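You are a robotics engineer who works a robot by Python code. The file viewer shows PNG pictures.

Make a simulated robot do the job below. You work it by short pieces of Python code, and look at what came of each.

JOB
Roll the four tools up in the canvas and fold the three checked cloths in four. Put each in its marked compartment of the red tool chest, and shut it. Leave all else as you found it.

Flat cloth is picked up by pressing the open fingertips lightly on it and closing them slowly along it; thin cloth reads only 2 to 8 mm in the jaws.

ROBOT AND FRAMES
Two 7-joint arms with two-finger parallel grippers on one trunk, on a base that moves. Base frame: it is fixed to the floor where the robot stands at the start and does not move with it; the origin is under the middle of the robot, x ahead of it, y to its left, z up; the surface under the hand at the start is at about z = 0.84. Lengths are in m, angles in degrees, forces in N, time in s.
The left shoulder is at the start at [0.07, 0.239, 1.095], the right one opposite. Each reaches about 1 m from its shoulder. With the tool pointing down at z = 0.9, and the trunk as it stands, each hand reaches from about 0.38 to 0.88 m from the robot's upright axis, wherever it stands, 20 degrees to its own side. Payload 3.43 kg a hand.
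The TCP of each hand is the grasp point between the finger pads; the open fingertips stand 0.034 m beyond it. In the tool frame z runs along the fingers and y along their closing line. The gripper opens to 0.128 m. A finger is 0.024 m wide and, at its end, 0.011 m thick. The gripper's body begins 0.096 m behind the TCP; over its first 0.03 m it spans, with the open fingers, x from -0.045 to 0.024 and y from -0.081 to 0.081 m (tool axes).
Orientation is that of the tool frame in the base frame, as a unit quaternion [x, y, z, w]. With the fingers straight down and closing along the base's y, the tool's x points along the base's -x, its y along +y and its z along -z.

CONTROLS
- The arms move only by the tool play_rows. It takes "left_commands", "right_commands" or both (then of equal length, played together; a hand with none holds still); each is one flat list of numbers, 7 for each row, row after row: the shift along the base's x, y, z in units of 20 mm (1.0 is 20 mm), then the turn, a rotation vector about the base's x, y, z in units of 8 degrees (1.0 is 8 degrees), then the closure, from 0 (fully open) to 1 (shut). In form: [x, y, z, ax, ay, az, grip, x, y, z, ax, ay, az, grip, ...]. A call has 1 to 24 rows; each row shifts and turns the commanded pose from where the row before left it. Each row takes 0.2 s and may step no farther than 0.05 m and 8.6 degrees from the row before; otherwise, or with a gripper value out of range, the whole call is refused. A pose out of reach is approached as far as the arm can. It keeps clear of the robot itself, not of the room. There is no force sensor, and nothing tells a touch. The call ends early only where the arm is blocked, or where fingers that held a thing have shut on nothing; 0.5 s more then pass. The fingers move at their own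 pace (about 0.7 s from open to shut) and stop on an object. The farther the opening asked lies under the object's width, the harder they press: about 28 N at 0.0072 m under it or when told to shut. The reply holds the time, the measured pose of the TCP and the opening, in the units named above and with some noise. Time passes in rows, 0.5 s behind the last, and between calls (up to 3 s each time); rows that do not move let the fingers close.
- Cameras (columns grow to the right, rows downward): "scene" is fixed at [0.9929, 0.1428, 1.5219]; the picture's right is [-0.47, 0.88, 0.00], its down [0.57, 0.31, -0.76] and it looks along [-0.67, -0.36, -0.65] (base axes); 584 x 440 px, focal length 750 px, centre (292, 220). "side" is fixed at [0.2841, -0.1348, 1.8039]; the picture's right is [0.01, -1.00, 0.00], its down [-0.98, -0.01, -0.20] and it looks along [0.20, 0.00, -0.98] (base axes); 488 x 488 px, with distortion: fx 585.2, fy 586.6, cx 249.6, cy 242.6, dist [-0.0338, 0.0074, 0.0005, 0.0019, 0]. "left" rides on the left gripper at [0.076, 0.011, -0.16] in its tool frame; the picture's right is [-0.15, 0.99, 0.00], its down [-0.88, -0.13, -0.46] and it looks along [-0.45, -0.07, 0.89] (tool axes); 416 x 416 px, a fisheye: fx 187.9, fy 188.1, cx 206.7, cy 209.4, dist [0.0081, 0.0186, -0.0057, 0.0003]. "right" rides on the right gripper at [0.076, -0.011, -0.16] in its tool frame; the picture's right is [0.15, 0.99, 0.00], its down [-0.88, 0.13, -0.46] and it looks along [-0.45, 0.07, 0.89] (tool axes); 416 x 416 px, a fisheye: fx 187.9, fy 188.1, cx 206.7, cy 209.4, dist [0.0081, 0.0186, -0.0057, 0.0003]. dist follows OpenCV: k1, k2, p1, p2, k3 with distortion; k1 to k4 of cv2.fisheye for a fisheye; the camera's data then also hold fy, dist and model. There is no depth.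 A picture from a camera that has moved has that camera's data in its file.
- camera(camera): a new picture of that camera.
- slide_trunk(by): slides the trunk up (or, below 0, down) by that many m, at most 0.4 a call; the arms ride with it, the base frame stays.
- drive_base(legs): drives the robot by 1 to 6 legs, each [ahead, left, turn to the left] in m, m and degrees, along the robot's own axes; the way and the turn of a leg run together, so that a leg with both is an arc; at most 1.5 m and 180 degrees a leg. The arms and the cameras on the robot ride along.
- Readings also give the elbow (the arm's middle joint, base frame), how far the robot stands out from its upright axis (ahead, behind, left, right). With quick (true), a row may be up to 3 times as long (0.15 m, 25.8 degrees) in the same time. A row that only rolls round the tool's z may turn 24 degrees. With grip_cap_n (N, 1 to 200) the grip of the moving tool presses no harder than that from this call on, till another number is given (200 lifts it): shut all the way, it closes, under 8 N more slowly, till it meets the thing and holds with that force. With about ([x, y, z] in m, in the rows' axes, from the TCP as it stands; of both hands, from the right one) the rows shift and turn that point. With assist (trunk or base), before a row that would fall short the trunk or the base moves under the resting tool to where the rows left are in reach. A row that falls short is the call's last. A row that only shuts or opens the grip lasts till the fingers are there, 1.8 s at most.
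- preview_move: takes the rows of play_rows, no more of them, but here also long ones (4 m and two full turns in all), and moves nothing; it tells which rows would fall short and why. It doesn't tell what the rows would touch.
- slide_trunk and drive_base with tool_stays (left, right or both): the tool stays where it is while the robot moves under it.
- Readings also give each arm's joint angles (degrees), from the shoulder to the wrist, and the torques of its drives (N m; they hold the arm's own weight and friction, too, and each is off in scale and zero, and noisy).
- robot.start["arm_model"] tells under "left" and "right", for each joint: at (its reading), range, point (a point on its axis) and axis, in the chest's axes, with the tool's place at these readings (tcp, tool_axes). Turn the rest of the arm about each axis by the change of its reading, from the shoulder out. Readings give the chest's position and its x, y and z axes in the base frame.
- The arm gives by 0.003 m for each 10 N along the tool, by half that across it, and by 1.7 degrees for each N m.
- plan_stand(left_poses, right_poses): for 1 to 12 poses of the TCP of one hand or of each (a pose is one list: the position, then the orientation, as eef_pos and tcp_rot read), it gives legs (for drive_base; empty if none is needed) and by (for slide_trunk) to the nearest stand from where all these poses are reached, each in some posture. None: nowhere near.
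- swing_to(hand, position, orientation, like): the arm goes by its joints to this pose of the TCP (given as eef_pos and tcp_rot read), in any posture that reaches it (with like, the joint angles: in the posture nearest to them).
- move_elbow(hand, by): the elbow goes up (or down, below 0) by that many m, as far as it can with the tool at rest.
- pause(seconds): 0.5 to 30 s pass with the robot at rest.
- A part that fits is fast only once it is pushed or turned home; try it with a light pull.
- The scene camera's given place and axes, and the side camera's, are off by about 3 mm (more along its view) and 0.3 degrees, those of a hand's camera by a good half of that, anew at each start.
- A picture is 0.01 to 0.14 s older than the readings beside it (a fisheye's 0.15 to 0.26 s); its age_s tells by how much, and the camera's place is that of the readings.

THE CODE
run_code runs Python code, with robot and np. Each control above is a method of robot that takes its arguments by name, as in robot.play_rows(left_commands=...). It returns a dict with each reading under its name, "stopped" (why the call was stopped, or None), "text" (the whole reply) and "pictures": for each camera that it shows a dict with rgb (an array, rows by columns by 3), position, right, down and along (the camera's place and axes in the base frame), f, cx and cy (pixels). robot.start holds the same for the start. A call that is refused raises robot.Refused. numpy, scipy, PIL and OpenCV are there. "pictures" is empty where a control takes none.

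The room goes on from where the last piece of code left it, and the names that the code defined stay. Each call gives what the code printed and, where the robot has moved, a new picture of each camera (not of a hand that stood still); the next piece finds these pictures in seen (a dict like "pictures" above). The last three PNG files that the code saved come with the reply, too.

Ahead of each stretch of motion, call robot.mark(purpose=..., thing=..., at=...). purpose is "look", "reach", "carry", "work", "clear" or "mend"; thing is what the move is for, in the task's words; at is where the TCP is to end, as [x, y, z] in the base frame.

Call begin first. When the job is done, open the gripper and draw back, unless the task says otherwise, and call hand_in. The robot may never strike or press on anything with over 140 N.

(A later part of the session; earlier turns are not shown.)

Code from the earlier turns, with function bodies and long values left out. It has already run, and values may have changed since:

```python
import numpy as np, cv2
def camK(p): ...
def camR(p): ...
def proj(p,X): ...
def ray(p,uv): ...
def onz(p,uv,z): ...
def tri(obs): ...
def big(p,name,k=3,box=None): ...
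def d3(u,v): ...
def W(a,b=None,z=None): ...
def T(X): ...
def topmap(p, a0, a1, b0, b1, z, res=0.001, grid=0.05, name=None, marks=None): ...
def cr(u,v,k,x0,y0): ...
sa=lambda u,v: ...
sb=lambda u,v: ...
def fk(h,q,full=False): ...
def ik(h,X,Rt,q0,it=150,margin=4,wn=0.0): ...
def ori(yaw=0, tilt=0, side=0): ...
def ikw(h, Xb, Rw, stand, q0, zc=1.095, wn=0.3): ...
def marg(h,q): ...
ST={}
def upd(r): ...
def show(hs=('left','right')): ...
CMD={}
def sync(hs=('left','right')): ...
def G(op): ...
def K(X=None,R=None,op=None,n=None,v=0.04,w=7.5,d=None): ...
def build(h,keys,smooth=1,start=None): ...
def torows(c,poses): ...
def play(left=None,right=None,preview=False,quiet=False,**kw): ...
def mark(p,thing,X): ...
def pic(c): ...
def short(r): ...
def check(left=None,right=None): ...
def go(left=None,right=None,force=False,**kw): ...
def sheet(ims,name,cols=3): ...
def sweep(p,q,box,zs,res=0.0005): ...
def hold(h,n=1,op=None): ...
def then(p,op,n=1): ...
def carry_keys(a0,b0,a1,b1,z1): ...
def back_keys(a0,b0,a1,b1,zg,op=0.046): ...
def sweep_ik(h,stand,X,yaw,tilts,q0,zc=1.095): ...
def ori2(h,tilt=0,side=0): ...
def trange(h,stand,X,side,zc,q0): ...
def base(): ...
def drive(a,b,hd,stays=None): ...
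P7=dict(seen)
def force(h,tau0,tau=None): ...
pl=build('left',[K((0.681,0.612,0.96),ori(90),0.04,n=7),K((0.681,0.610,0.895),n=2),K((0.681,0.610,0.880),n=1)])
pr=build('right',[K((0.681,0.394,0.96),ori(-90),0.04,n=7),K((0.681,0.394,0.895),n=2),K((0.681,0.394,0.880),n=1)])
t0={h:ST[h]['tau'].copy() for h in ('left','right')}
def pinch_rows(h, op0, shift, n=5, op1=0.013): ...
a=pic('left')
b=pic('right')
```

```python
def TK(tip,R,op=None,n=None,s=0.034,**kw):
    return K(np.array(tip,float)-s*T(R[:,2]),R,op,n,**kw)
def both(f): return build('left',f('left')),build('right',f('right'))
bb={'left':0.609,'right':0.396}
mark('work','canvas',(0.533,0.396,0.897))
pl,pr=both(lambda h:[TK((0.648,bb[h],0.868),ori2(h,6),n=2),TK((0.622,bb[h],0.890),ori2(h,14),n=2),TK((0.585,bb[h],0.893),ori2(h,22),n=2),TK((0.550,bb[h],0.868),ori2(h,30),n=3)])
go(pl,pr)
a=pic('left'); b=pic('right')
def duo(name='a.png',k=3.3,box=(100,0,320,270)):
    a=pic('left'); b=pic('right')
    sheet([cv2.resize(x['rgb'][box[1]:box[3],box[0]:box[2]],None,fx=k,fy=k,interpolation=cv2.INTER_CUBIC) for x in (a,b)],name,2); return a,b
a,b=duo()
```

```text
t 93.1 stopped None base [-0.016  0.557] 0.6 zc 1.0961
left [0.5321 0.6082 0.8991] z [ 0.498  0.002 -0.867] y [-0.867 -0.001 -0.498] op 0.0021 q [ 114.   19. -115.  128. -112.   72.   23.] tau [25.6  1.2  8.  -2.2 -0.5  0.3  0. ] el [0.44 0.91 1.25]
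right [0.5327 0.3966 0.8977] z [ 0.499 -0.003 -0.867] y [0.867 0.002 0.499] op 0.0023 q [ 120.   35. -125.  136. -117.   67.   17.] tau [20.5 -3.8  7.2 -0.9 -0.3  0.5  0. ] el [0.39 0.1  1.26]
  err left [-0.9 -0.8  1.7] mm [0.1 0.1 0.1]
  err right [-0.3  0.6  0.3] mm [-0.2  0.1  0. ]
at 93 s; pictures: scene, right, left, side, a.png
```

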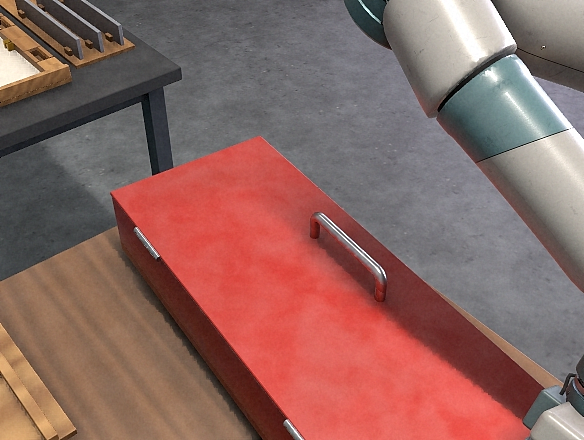

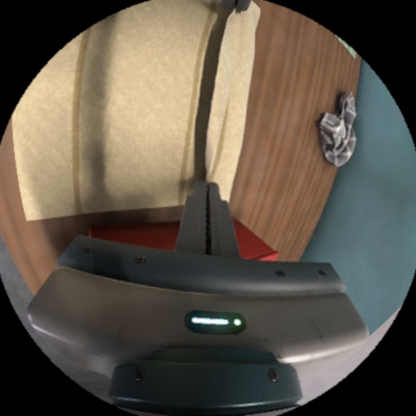

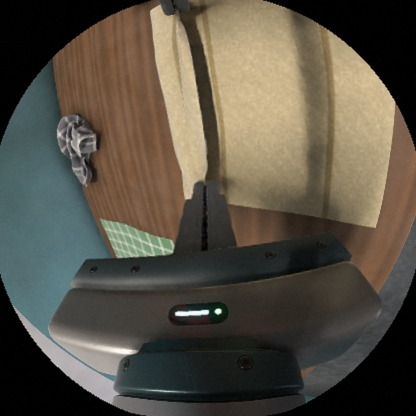

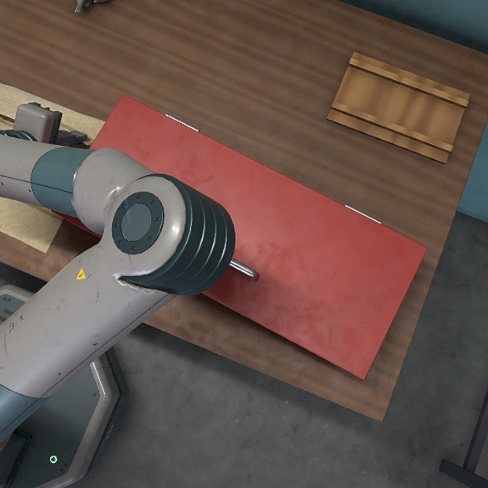

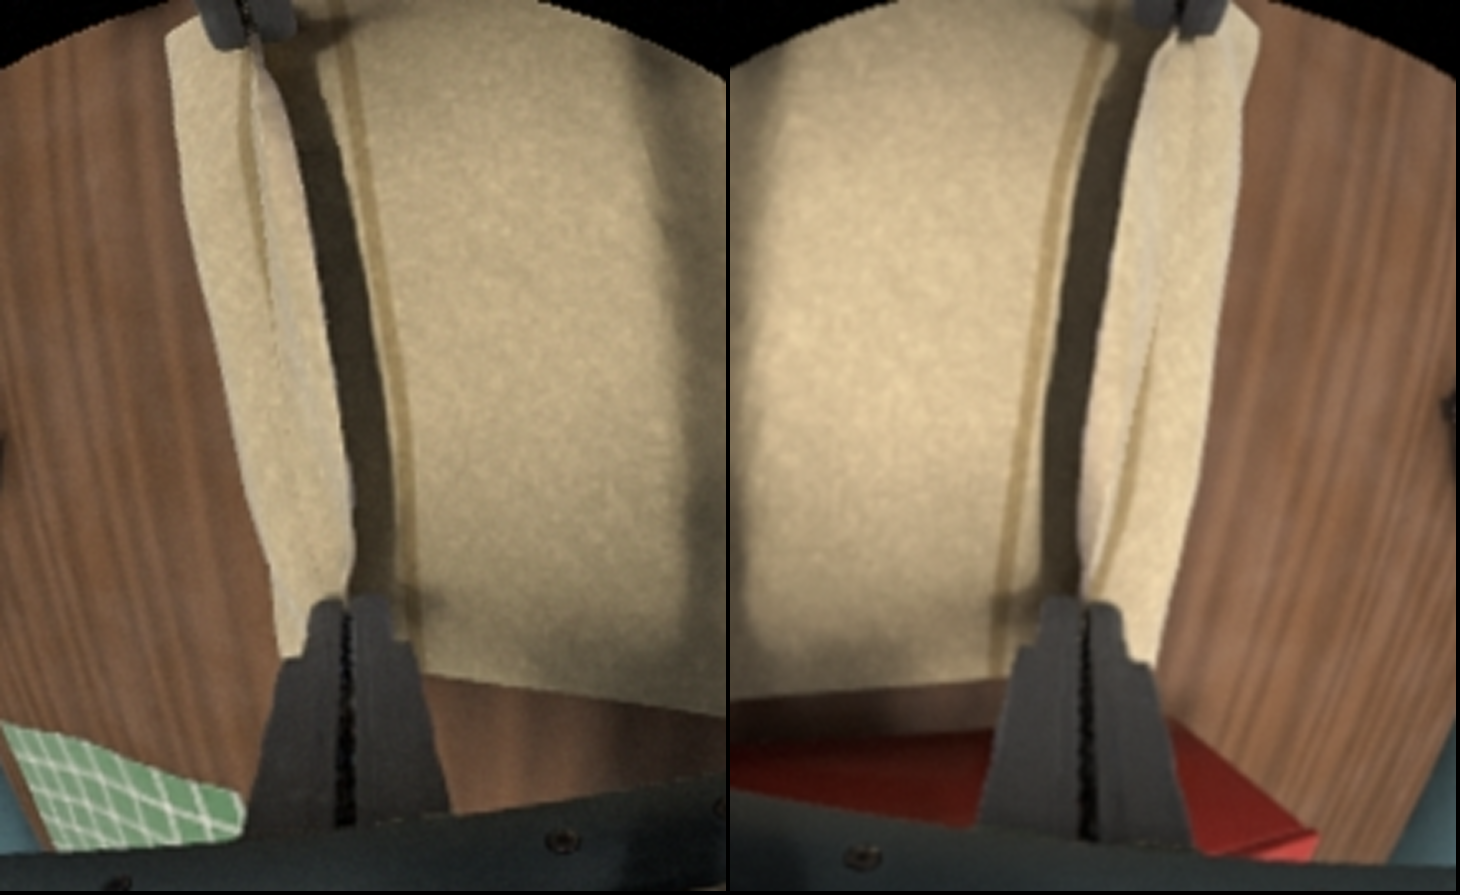

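```python
mark('clear','canvas',(0.52,0.396,0.902))
pl,pr=both(lambda h:[TK((0.545,bb[h],0.867),ori2(h,30),0.016,n=1),TK((0.536,bb[h],0.870),ori2(h,30),0.04,n=2)])
go(pl,pr)
a,b=duo()
```

```text
t 94.4 stopped None base [-0.016  0.557] 0.6 zc 1.0961
left [0.5181 0.6085 0.9007] z [ 0.498  0.002 -0.867] y [-0.867 -0.001 -0.498] op 0.0401 q [ 114.   18. -115.  130. -112.   73.   25.] tau [24.3  0.6  7.4 -1.5 -0.5  0.3 -0.1] el [0.44 0.91 1.26]
right [0.5182 0.3969 0.899 ] z [ 0.501  0.004 -0.865] y [ 0.865 -0.002  0.501] op 0.0403 q [ 120.   35. -124.  138. -118.   68.   19.] tau [19.5 -4.   7.3 -1.1 -0.2  0.3 -0. ] el [0.39 0.1  1.26]
  err left [-0.9 -0.5  1.3] mm [0.1 0.1 0.1]
  err right [-0.8  0.9 -0.4] mm [ 0.3 -0.1  0. ]
at 95 s; pictures: scene, right, left, side, a.png
```

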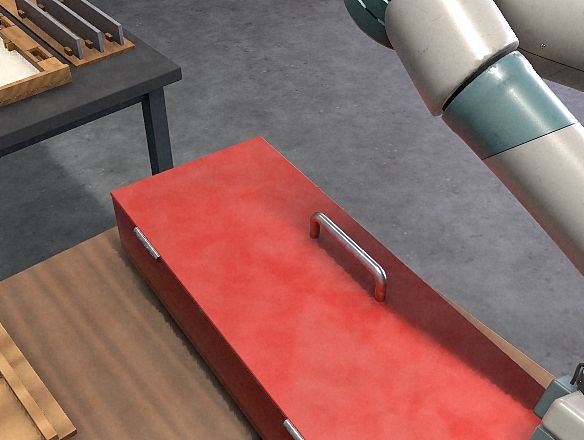

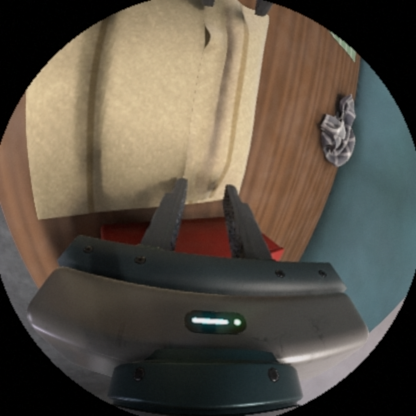

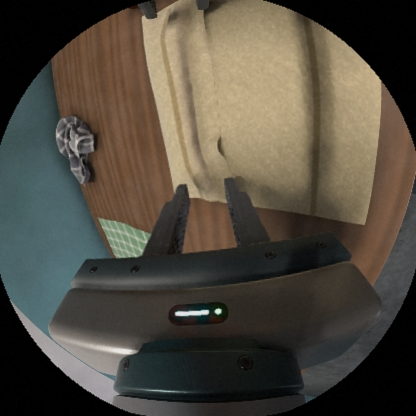

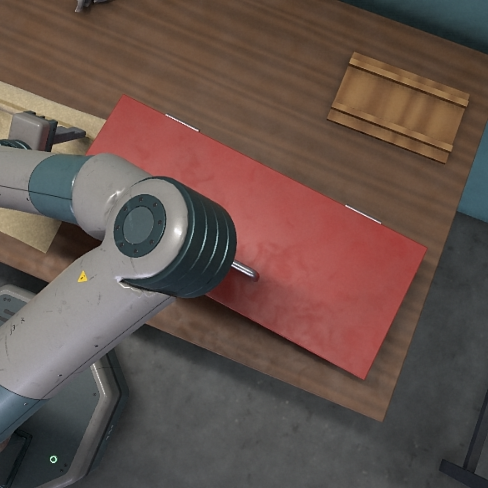

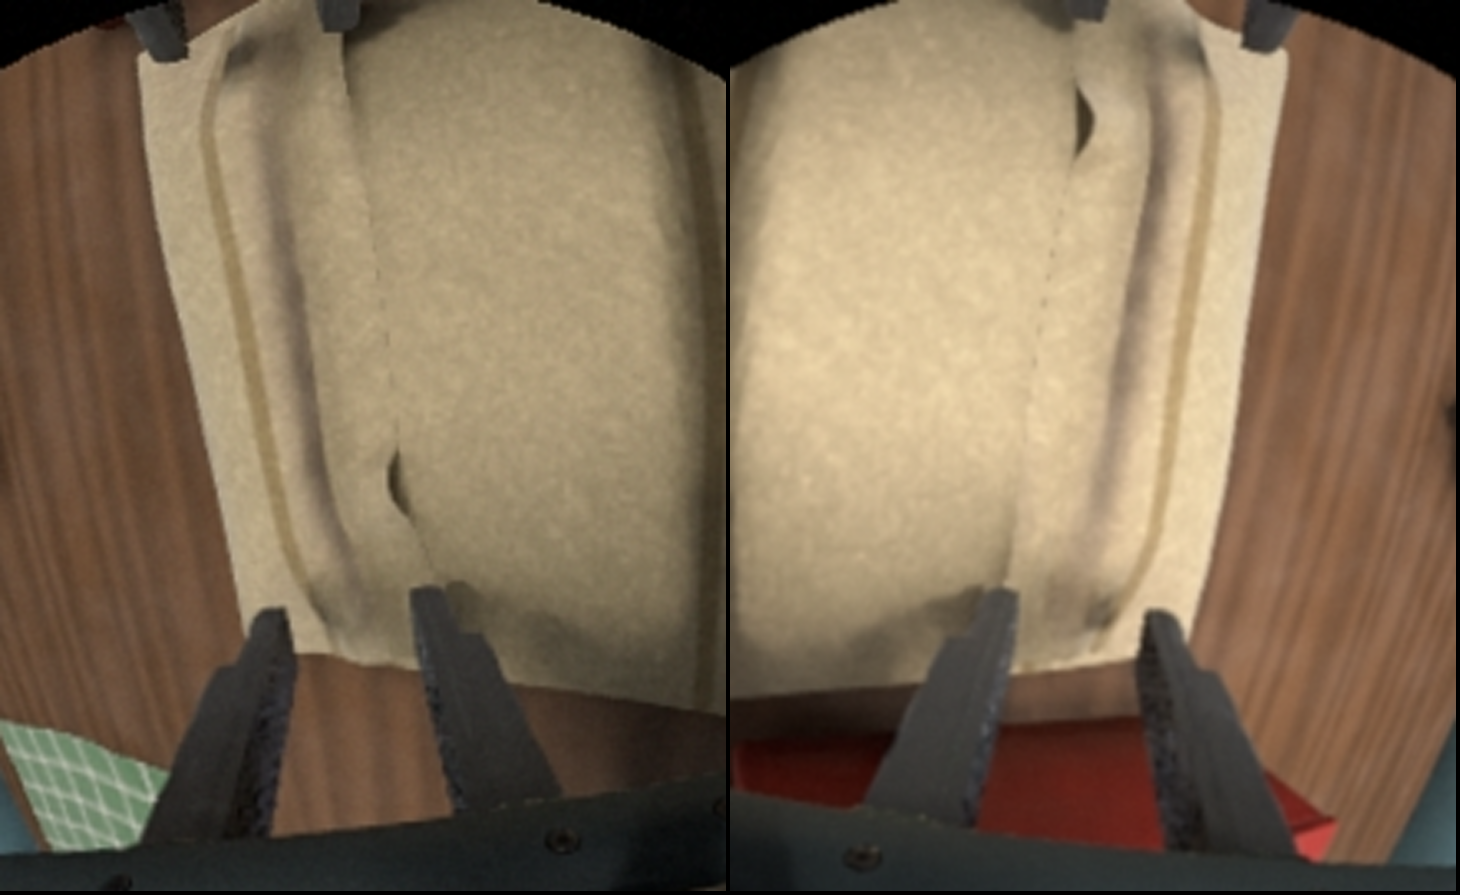

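```python
P8=dict(left=a,right=b)
sheet([topmap(P8[c],0.46,0.66,0.34,0.66,z,0.00047,0.02) for z in (0.841,0.859) for c in ('left','right')],'a.png',2)
```

```text
at 95 s; pictures: a.png
```

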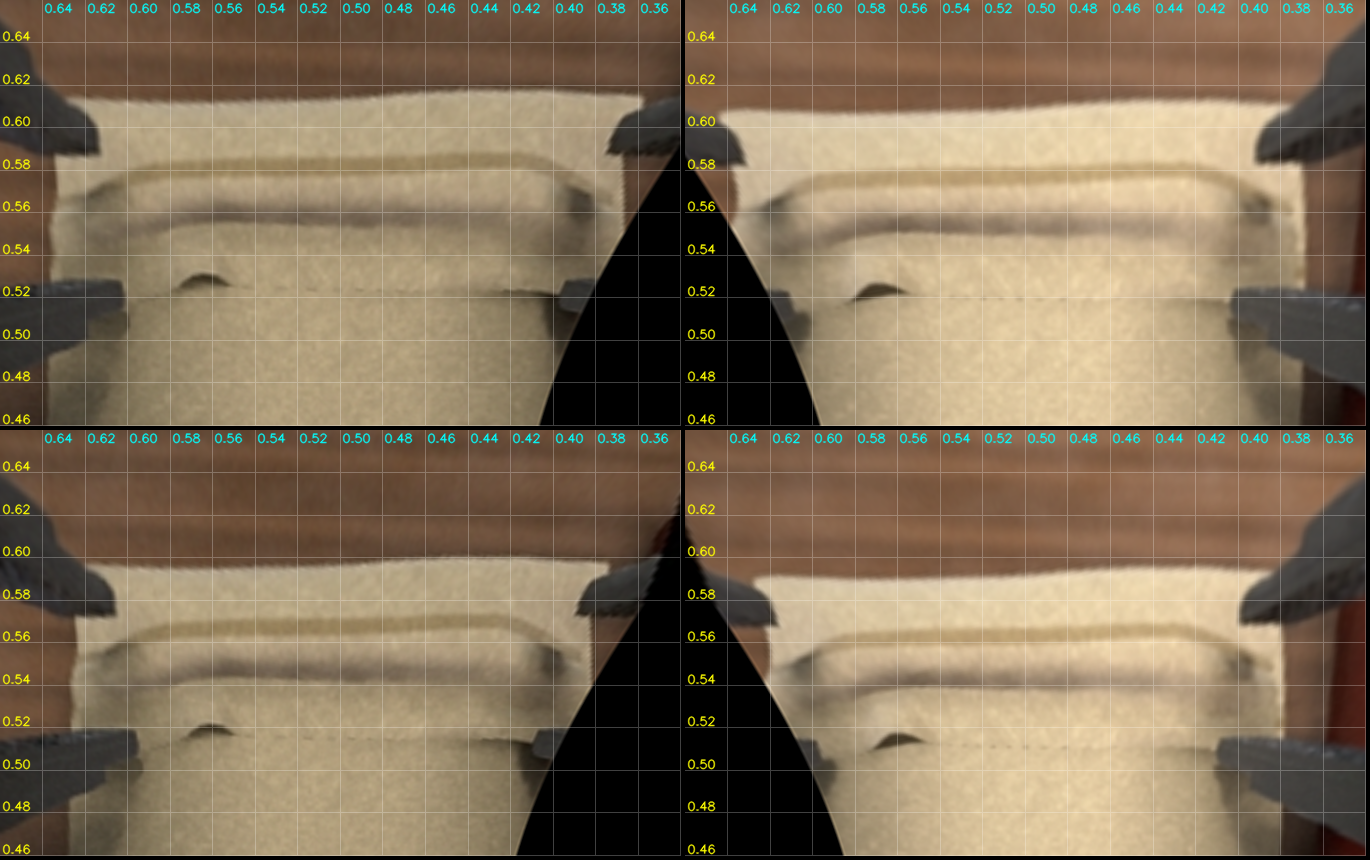

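```python
lib9=r'''
from scipy.spatial import cKDTree
def boxpts(x,y,z,st=0.006):
    g=[np.linspace(a,b,max(2,int(np.ceil((b-a)/st))+1)) for a,b in (x,y,z)]
    P=np.stack(np.meshgrid(*g,indexing='ij'),-1); m=np.zeros(P.shape[:3],bool)
    m[[0,-1]]=1; m[:,[0,-1]]=1; m[:,:,[0,-1]]=1; return P[m]
def sph(c,r,n=200):
    i=np.arange(n)+.5; ph=np.arccos(1-2*i/n); th=np.pi*(1+5**.5)*i
    return np.array(c)+r*np.stack([np.cos(th)*np.sin(ph),np.sin(th)*np.sin(ph),np.cos(ph)],1)
_body=np.vstack([boxpts((-.024,.024),(-.076,.076),(-.16,-.096),.01),boxpts((-.045,-.024),(-.018,.018),(-.135,-.096),.01),sph((0,0,-.18),.047),sph((0,0,-.236),.06,400)])
def gpts(h,X,Rm,op,parts=False):
    f=[]
    for s in (1,-1):
        f.append(boxpts((-.012,.012),sorted((s*op/2,s*(op/2+.011))),(0.0,.034),.004)); f.append(boxpts((-.012,.012),sorted((s*op/2,s*(op/2+.017))),(-.096,0.0)))
    f=np.vstack(f); cam=sph((.083,.012 if h=='left' else -.012,-.173),.027)
    b=np.vstack([_body,cam])
    if parts: return T(f@Rm.T+X),T(b@Rm.T+X)
    return T(np.vstack([f,b])@Rm.T+X)
CH0=np.array([0.358,-0.179]); CHA=np.radians(-5.3)
def chest_d(P,top=0.943):
    c,s=np.cos(CHA),np.sin(CHA); d=P[:,:2]-CH0; u=c*d[:,0]+s*d[:,1]; v=-s*d[:,0]+c*d[:,1]
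    e=np.stack([np.maximum(np.maximum(-u,u-0.222),0),np.maximum(np.maximum(-v,v-0.536),0),np.maximum(P[:,2]-top,0)],1)
    return np.linalg.norm(e,axis=1).min()
def clear(pl,pr,minop=(0,0),verbose=False):
    pl=pl or hold('left'); pr=pr or hold('right')
    n=max(len(pl),len(pr)); out=[]
    for i in range(n):
        L=pl[min(i,len(pl)-1)]; R_=pr[min(i,len(pr)-1)]
        fl,bl=gpts('left',L[0],L[1],max(minop[0],0.128*(1-L[2])),True); fr,br=gpts('right',R_[0],R_[1],max(minop[1],0.128*(1-R_[2])),True)
        A=np.vstack([fl,bl]); B=np.vstack([fr,br])
        out.append([cKDTree(fl).query(fr)[0].min(),min(cKDTree(A).query(br)[0].min(),cKDTree(B).query(bl)[0].min()),fl[:,2].min()-.84,fr[:,2].min()-.84,bl[:,2].min()-.84,br[:,2].min()-.84,min(chest_d(A),chest_d(B))])
    out=np.array(out)*1000
    if verbose: print(out.round(0))
    print('rows',n,'min mm [finger-finger, body, ltip, rtip, lbody, rbody, chest]',out.min(0).round(0),'at',out.argmin(0))
def cyl(h,th,side,b,s,op,ac,zc):
    Rm=ori2(h,th,side); t=np.radians(th)
    tip=np.array([ac+s*np.sin(t),b,zc-s*np.cos(t)])
    return (W(tip)-0.034*Rm[:,2],Rm,G(op))
def cylpath(h,st0,keys):
    # keys: (n, dict of changes)
    st=dict(st0); out=[]
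    for n,ch in keys:
        s1=dict(st,**ch)
        for i in range(1,n+1):
            cur={k:st[k]+(s1[k]-st[k])*i/n for k in st}
            if s1['op']==0 or st['op']==0: cur['op']=s1['op']
            out.append(cyl(h,**cur))
        st=s1
    return out,st
def pose2K(p,n=None,**kw): return K(T(p[0]),p[1],0.128*(1-p[2]),n,**kw)
'''
open('lib.py','a').write(lib9); exec(lib9)
A0=dict(th=0,side=0,b=0.481,s=0.0075,op=0.066,ac=0.574,zc=0.850)
Bpre=dict(th=-45,side=25,b=0.545,s=-0.055,op=0.04,ac=0.565,zc=0.882)
pr=build('right',[TK((0.548,0.41,0.895),ori2('right',24),0.05,n=2),TK((0.574,0.47,0.89),ori2('right',3),0.066,n=4),pose2K(cyl('right',**dict(A0,s=-0.015)),n=2),pose2K(cyl('right',**A0),n=2)])
pl=build('left',[TK((0.548,0.62,0.90),ori2('left',22,5),n=2),TK((0.59,0.62,0.925),ori2('left',-12,18),n=5),pose2K(cyl('left',**dict(Bpre,b=0.57)),n=5)])
clear(pl,pr); print(check(pl,pr))
```

```text
rows 13 min mm [finger-finger, body, ltip, rtip, lbody, rbody, chest] [ 66.   2.  23.   3. 103. 114.  24.] at [12  0  0 10 12  0  0]
True
at 95 s; pictures: scene, side
```

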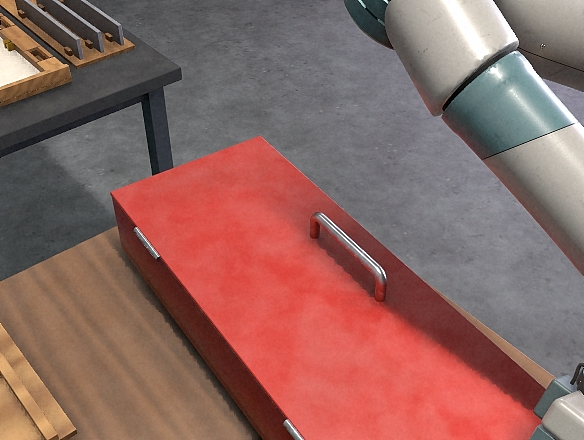

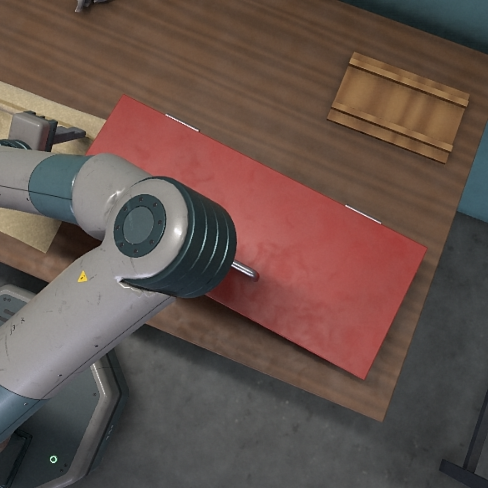

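```python
pr=build('right',[TK((0.548,0.398,0.895),ori2('right',24),0.05,n=2),TK((0.574,0.47,0.89),ori2('right',3),0.066,n=4),pose2K(cyl('right',**dict(A0,s=-0.015)),n=2),pose2K(cyl('right',**A0),n=2)])
pl=build('left',[TK((0.548,0.63,0.90),ori2('left',22,7),n=2),TK((0.59,0.625,0.925),ori2('left',-12,18),n=5),pose2K(cyl('left',**dict(Bpre,b=0.57)),n=5)])
pr=pr+[pr[-1]]*0
for op in (0.058,0.051,0.046,0,0): pr=then(pr,op)
clear(pl,pr,(0,0.044))
mark('reach','tools in the canvas',T(pr[-1][0]))
go(pl,pr,grip_cap_n=22)
a,b=duo()
```

```text
rows 16 min mm [finger-finger, body, ltip, rtip, lbody, rbody, chest] [ 66.   5.  23.   3. 103. 114.  21.] at [14  0  0 10 12  0  0]
t 98.5 stopped None base [-0.016  0.557] 0.6 zc 1.0951
left [0.6247 0.5844 0.9442] z [-0.64  -0.423 -0.641] y [-0.708  0.002  0.706] op 0.0401 q [ 94.  12. -99.  49. -35. 103. -40.] tau [34.9  0.5  7.  -0.2  0.8  0.2 -0.1] el [0.48 0.86 1.12]
right [0.5741 0.4821 0.8762] z [-0.002  0.001 -1.   ] y [ 1.    -0.003 -0.002] op 0.0422 q [ 112.   22. -119.  102.  -73.   67.  -17.] tau [25.8 -0.5  8.6 -2.   0.2  0.1  0. ] el [0.44 0.19 1.24]
  err left [-1.  -0.   1.5] mm [-0.1 -0.1 -0.1]
  err right [ 0.1  1.1 -0.3] mm [ 0.1  0.1 -0.2]
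at 98 s; pictures: scene, right, left, side, a.png
```

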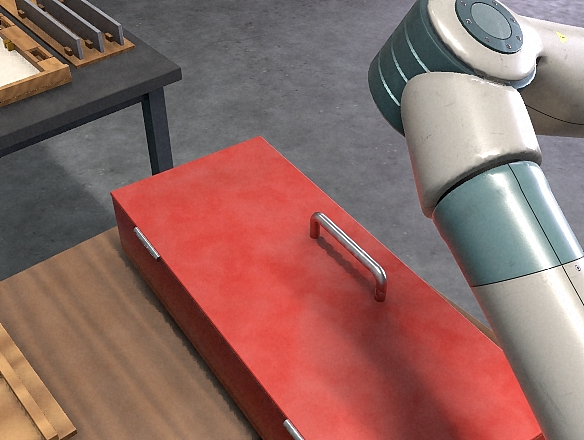

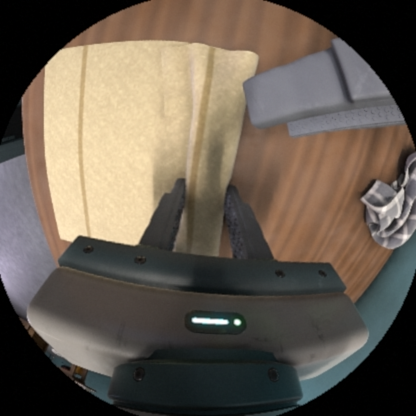

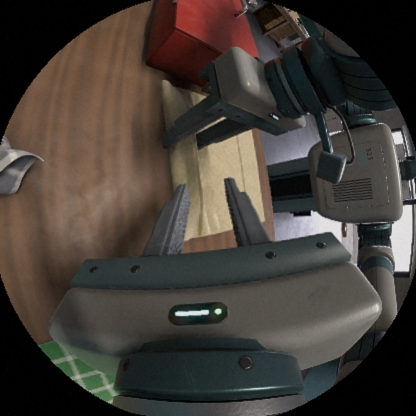

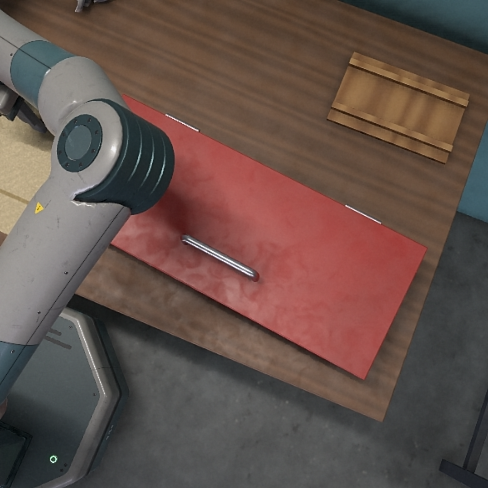

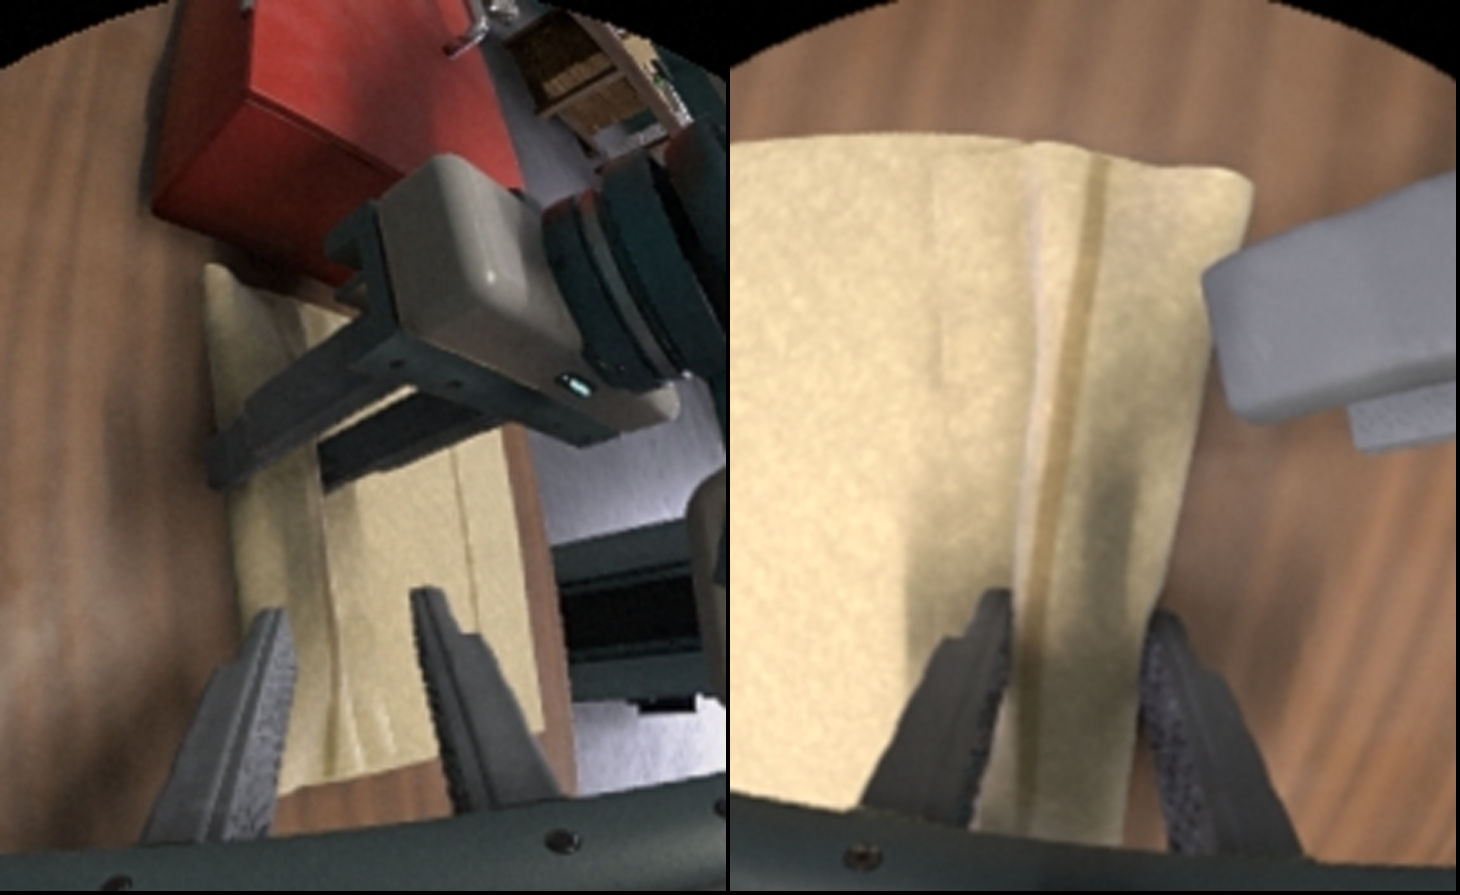

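```python
A=dict(A0,op=0)
pr,A=cylpath('right',A,[(2,dict(th=12,ac=0.572,zc=0.861)),(2,dict(th=26,ac=0.569,zc=0.871)),(3,dict(th=45,ac=0.565,zc=0.882))])
B=dict(Bpre,b=0.57)
pl,B=cylpath('left',B,[(3,{}),(4,dict(b=0.535,s=-0.04))])
clear(pl,pr,(0,0.043))
mark('work','tools in the canvas',T(pr[-1][0]))
go(pl,pr)
a,b=duo()
```

```text
rows 7 min mm [finger-finger, body, ltip, rtip, lbody, rbody, chest] [32. 64. 45.  5. 93. 75. 87.] at [6 0 6 0 6 6 6]
t 100.4 stopped None base [-0.016  0.557] 0.6 zc 1.0953
left [0.6142 0.5495 0.9328] z [-0.641 -0.423 -0.641] y [-0.707  0.001  0.707] op 0.0401 q [  93.    9. -100.   50.  -33.   99.  -38.] tau [33.2  0.9  8.4 -2.2  0.8  0.2 -0.2] el [0.48 0.84 1.12]
right [0.5457 0.4818 0.901 ] z [ 0.706 -0.002 -0.708] y [ 0.708 -0.002  0.706] op 0.0409 q [ 119.   17. -127.  136. -132.   76.   41.] tau [22.6 -0.7  7.5 -0.9 -0.7  1.   0. ] el [0.44 0.22 1.28]
  err left [-0.9  0.1  0.7] mm [-0. -0. -0.]
  err right [-0.5  0.8  0.3] mm [-0.   0.1 -0.1]
at 100 s; pictures: scene, right, left, side, a.png
```

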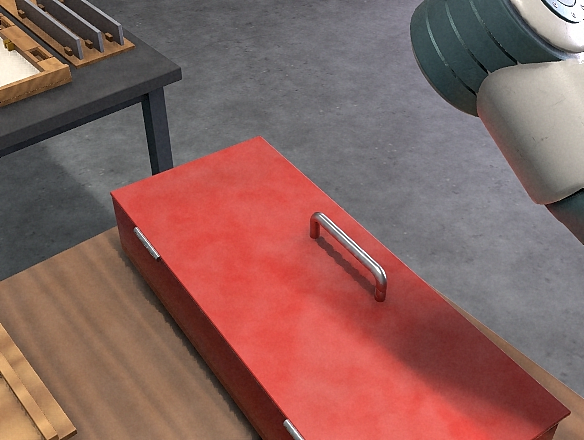

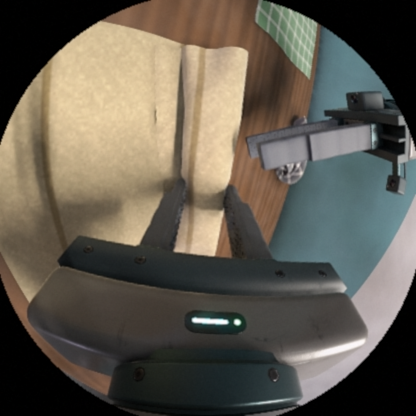

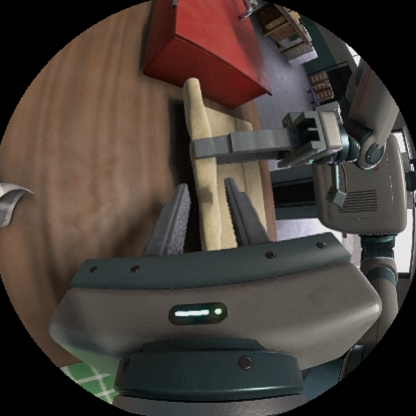

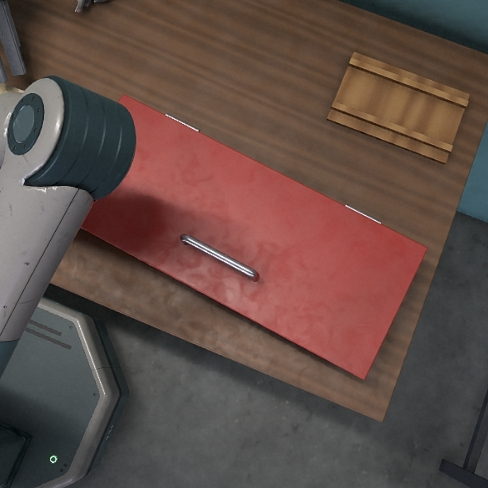

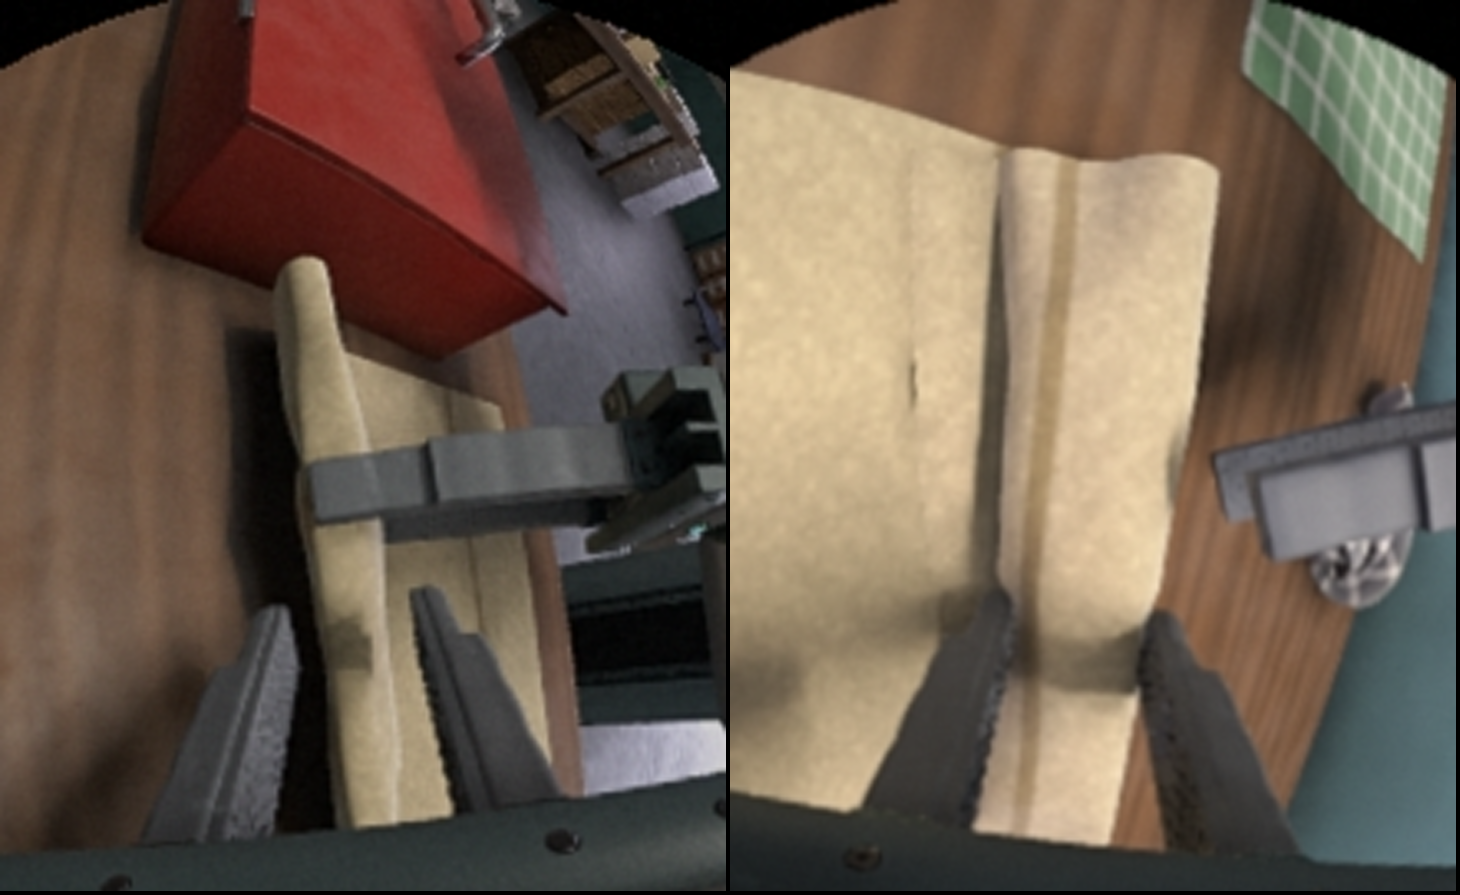

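```python
pl,B1=cylpath('left',B,[(2,dict(b=0.521,s=-0.008,op=0.038)),(2,dict(b=0.513,s=0.013)),(1,dict(b=0.512,s=0.017)),(1,dict(op=0.028)),(1,dict(op=0.021)),(2,dict(op=0))])
clear(pl,None,(0.018,0.042))
mark('reach','tools in the canvas',T(pl[-1][0]))
go(pl,None,grip_cap_n=25); B=B1
a,b=duo()
```

```text
rows 9 min mm [finger-finger, body, ltip, rtip, lbody, rbody, chest] [12. 71.  5. 14. 52. 75. 87.] at [4 4 4 0 4 0 0]
t 103.4 stopped None base [-0.0161  0.5569] 0.6 zc 1.0953
left [0.574  0.5275 0.8942] z [-0.644 -0.421 -0.639] y [-0.704 -0.     0.71 ] op 0.0215 q [  91.   12. -101.   62.  -35.   90.  -34.] tau [29.4 -0.7  8.1 -0.1  0.5 -1.  -0.3] el [0.48 0.86 1.1 ]
  err left [-0.8  1.2  2.4] mm [ 0.1  0.2 -0.1]
at 104 s; pictures: scene, left, side, a.png
```

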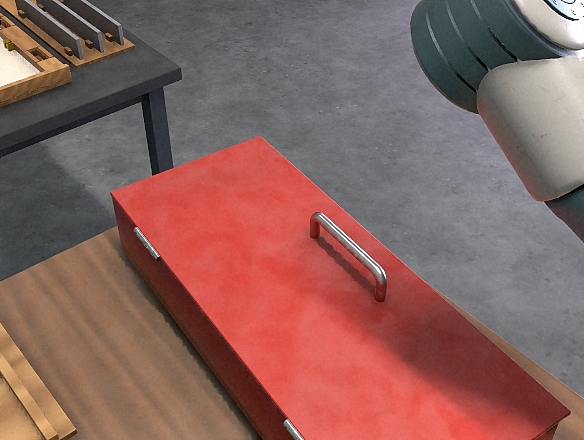

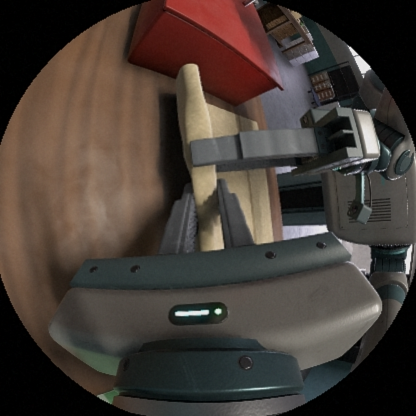

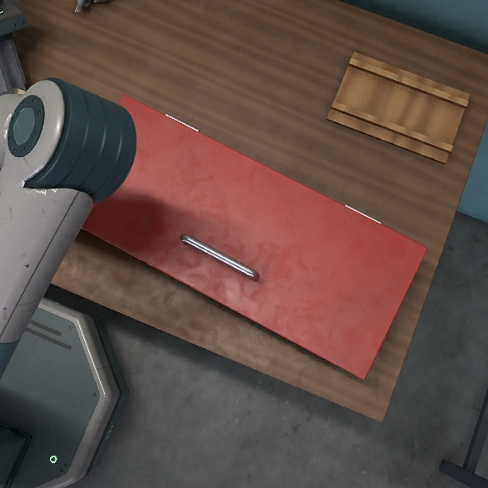

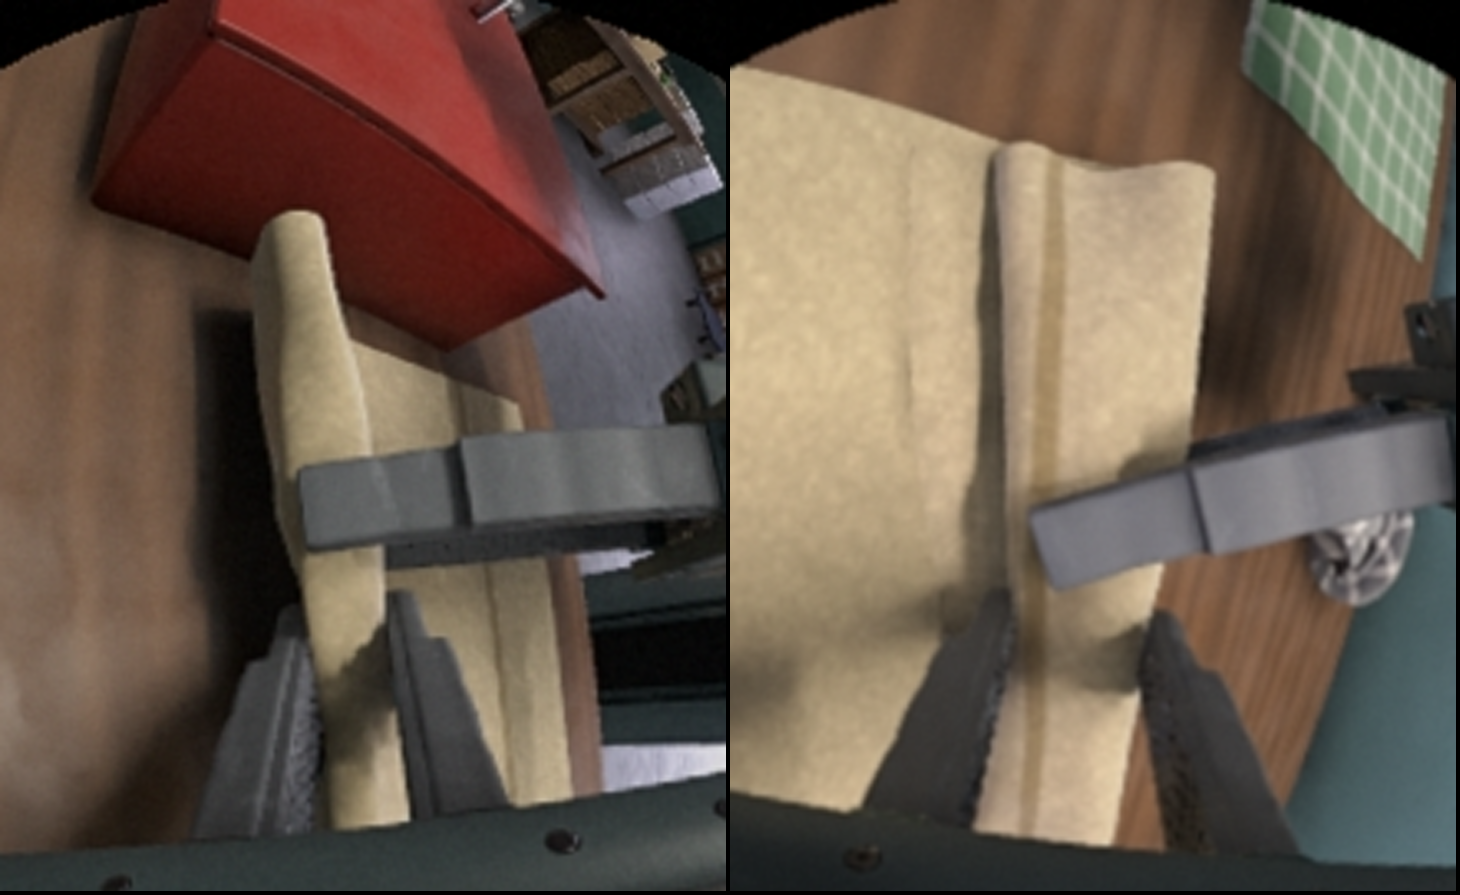

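```python
pr,A1=cylpath('right',A,[(2,dict(op=0.054)),(3,dict(s=-0.042,b=0.470,op=0.06))])
clear(None,pr,(0.02,0))
mark('clear','tools in the canvas',T(pr[-1][0]))
go(None,pr); A=A1; show(['left'])
a,b=duo()
```

```text
rows 5 min mm [finger-finger, body, ltip, rtip, lbody, rbody, chest] [17. 71. 12. 10. 52. 75. 85.] at [0 0 0 0 0 0 3]
t 107.2 stopped None base [-0.016  0.557] 0.6 zc 1.0954
right [0.5111 0.4706 0.9357] z [ 0.707  0.004 -0.707] y [ 0.707 -0.003  0.707] op 0.0583 q [ 124.   18. -124.  143. -128.   78.   42.] tau [20.2 -1.   5.8 -1.  -0.3  0.7  0. ] el [0.42 0.21 1.31]
  err right [-0.1  0.6 -0. ] mm [ 0.3 -0.   0. ]
t 107.2 stopped None base [-0.016  0.557] 0.6 zc 1.0954
left [0.5739 0.5262 0.8928] z [-0.641 -0.421 -0.642] y [-0.708 -0.     0.706] op 0.0135 q [  91.   12. -101.   63.  -35.   90.  -34.] tau [34.   0.7  9.2 -0.6  1.2  0.1 -0.1] el [0.48 0.86 1.1 ]
at 108 s; pictures: scene, right, left, side, a.png
```

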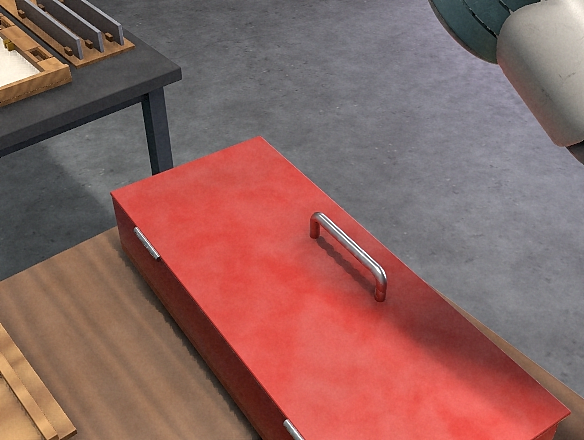

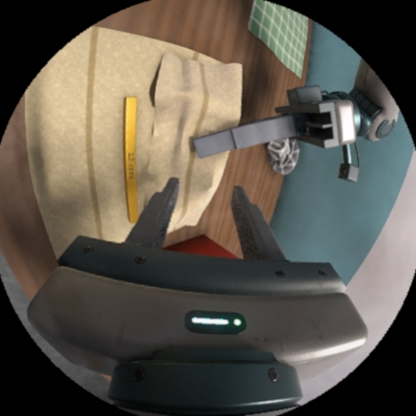

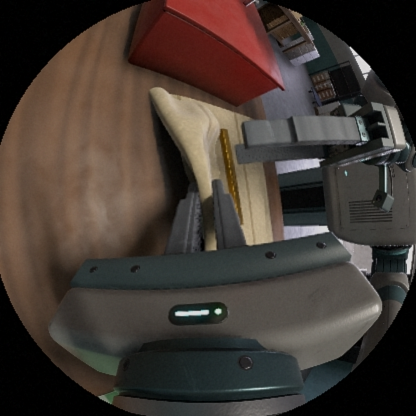

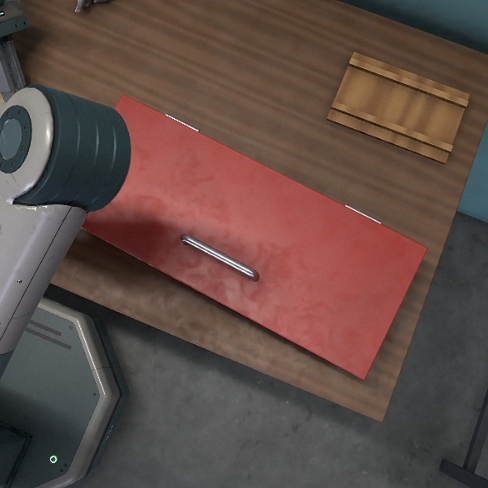

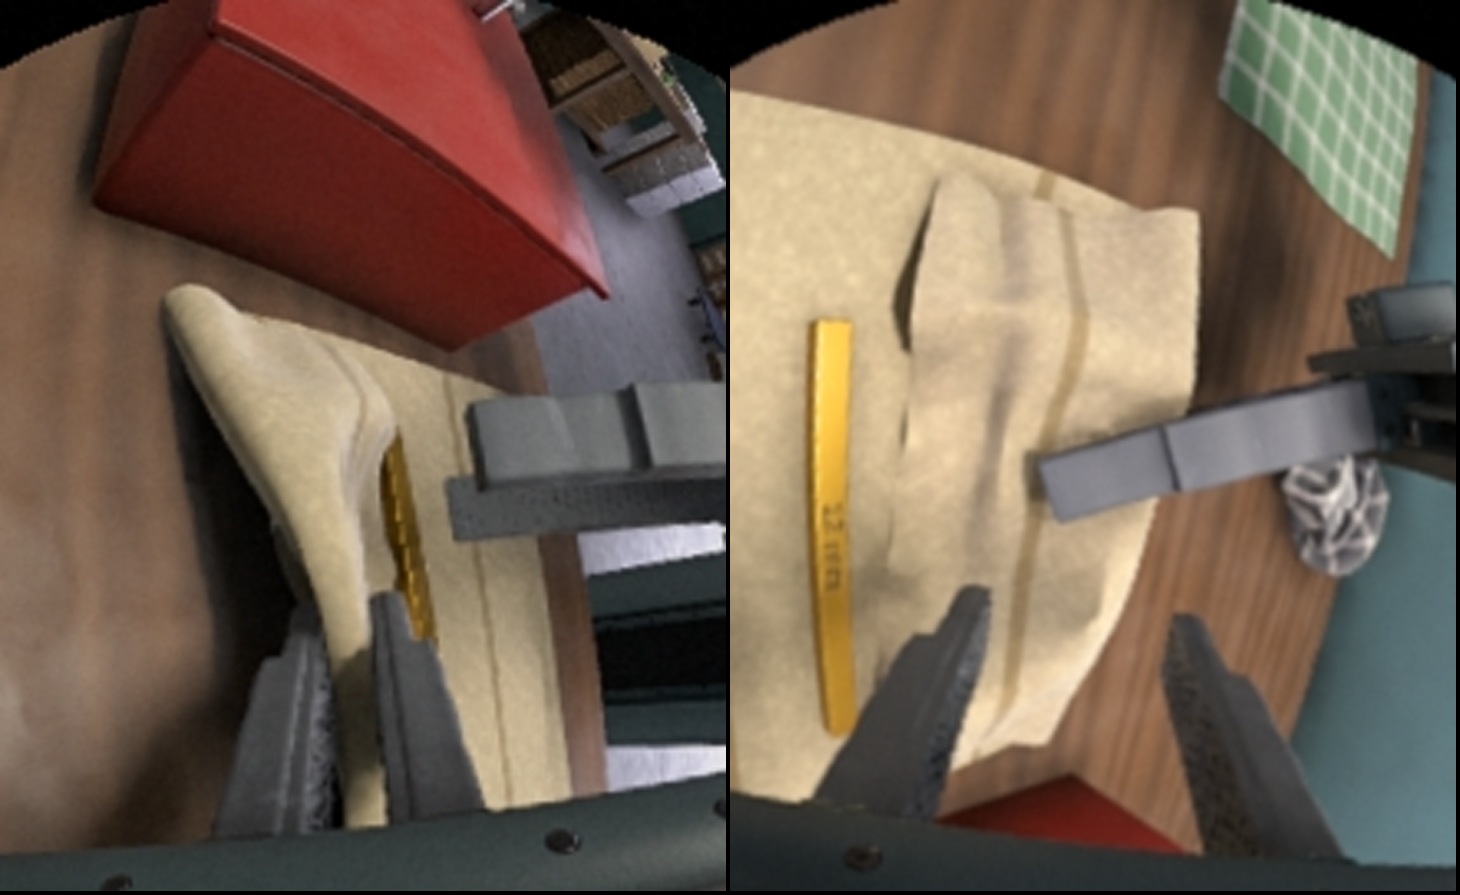

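```python
P9=dict(left=a,right=b)
big(b,'a.png',6,(60,30,290,260)); big(a,'b.png',6,(110,60,300,260))
topmap(b,0.36,0.66,0.32,0.68,0.845,0.0004,0.02,'c.png');
```

```text
at 108 s; pictures: a.png, b.png, c.png
```

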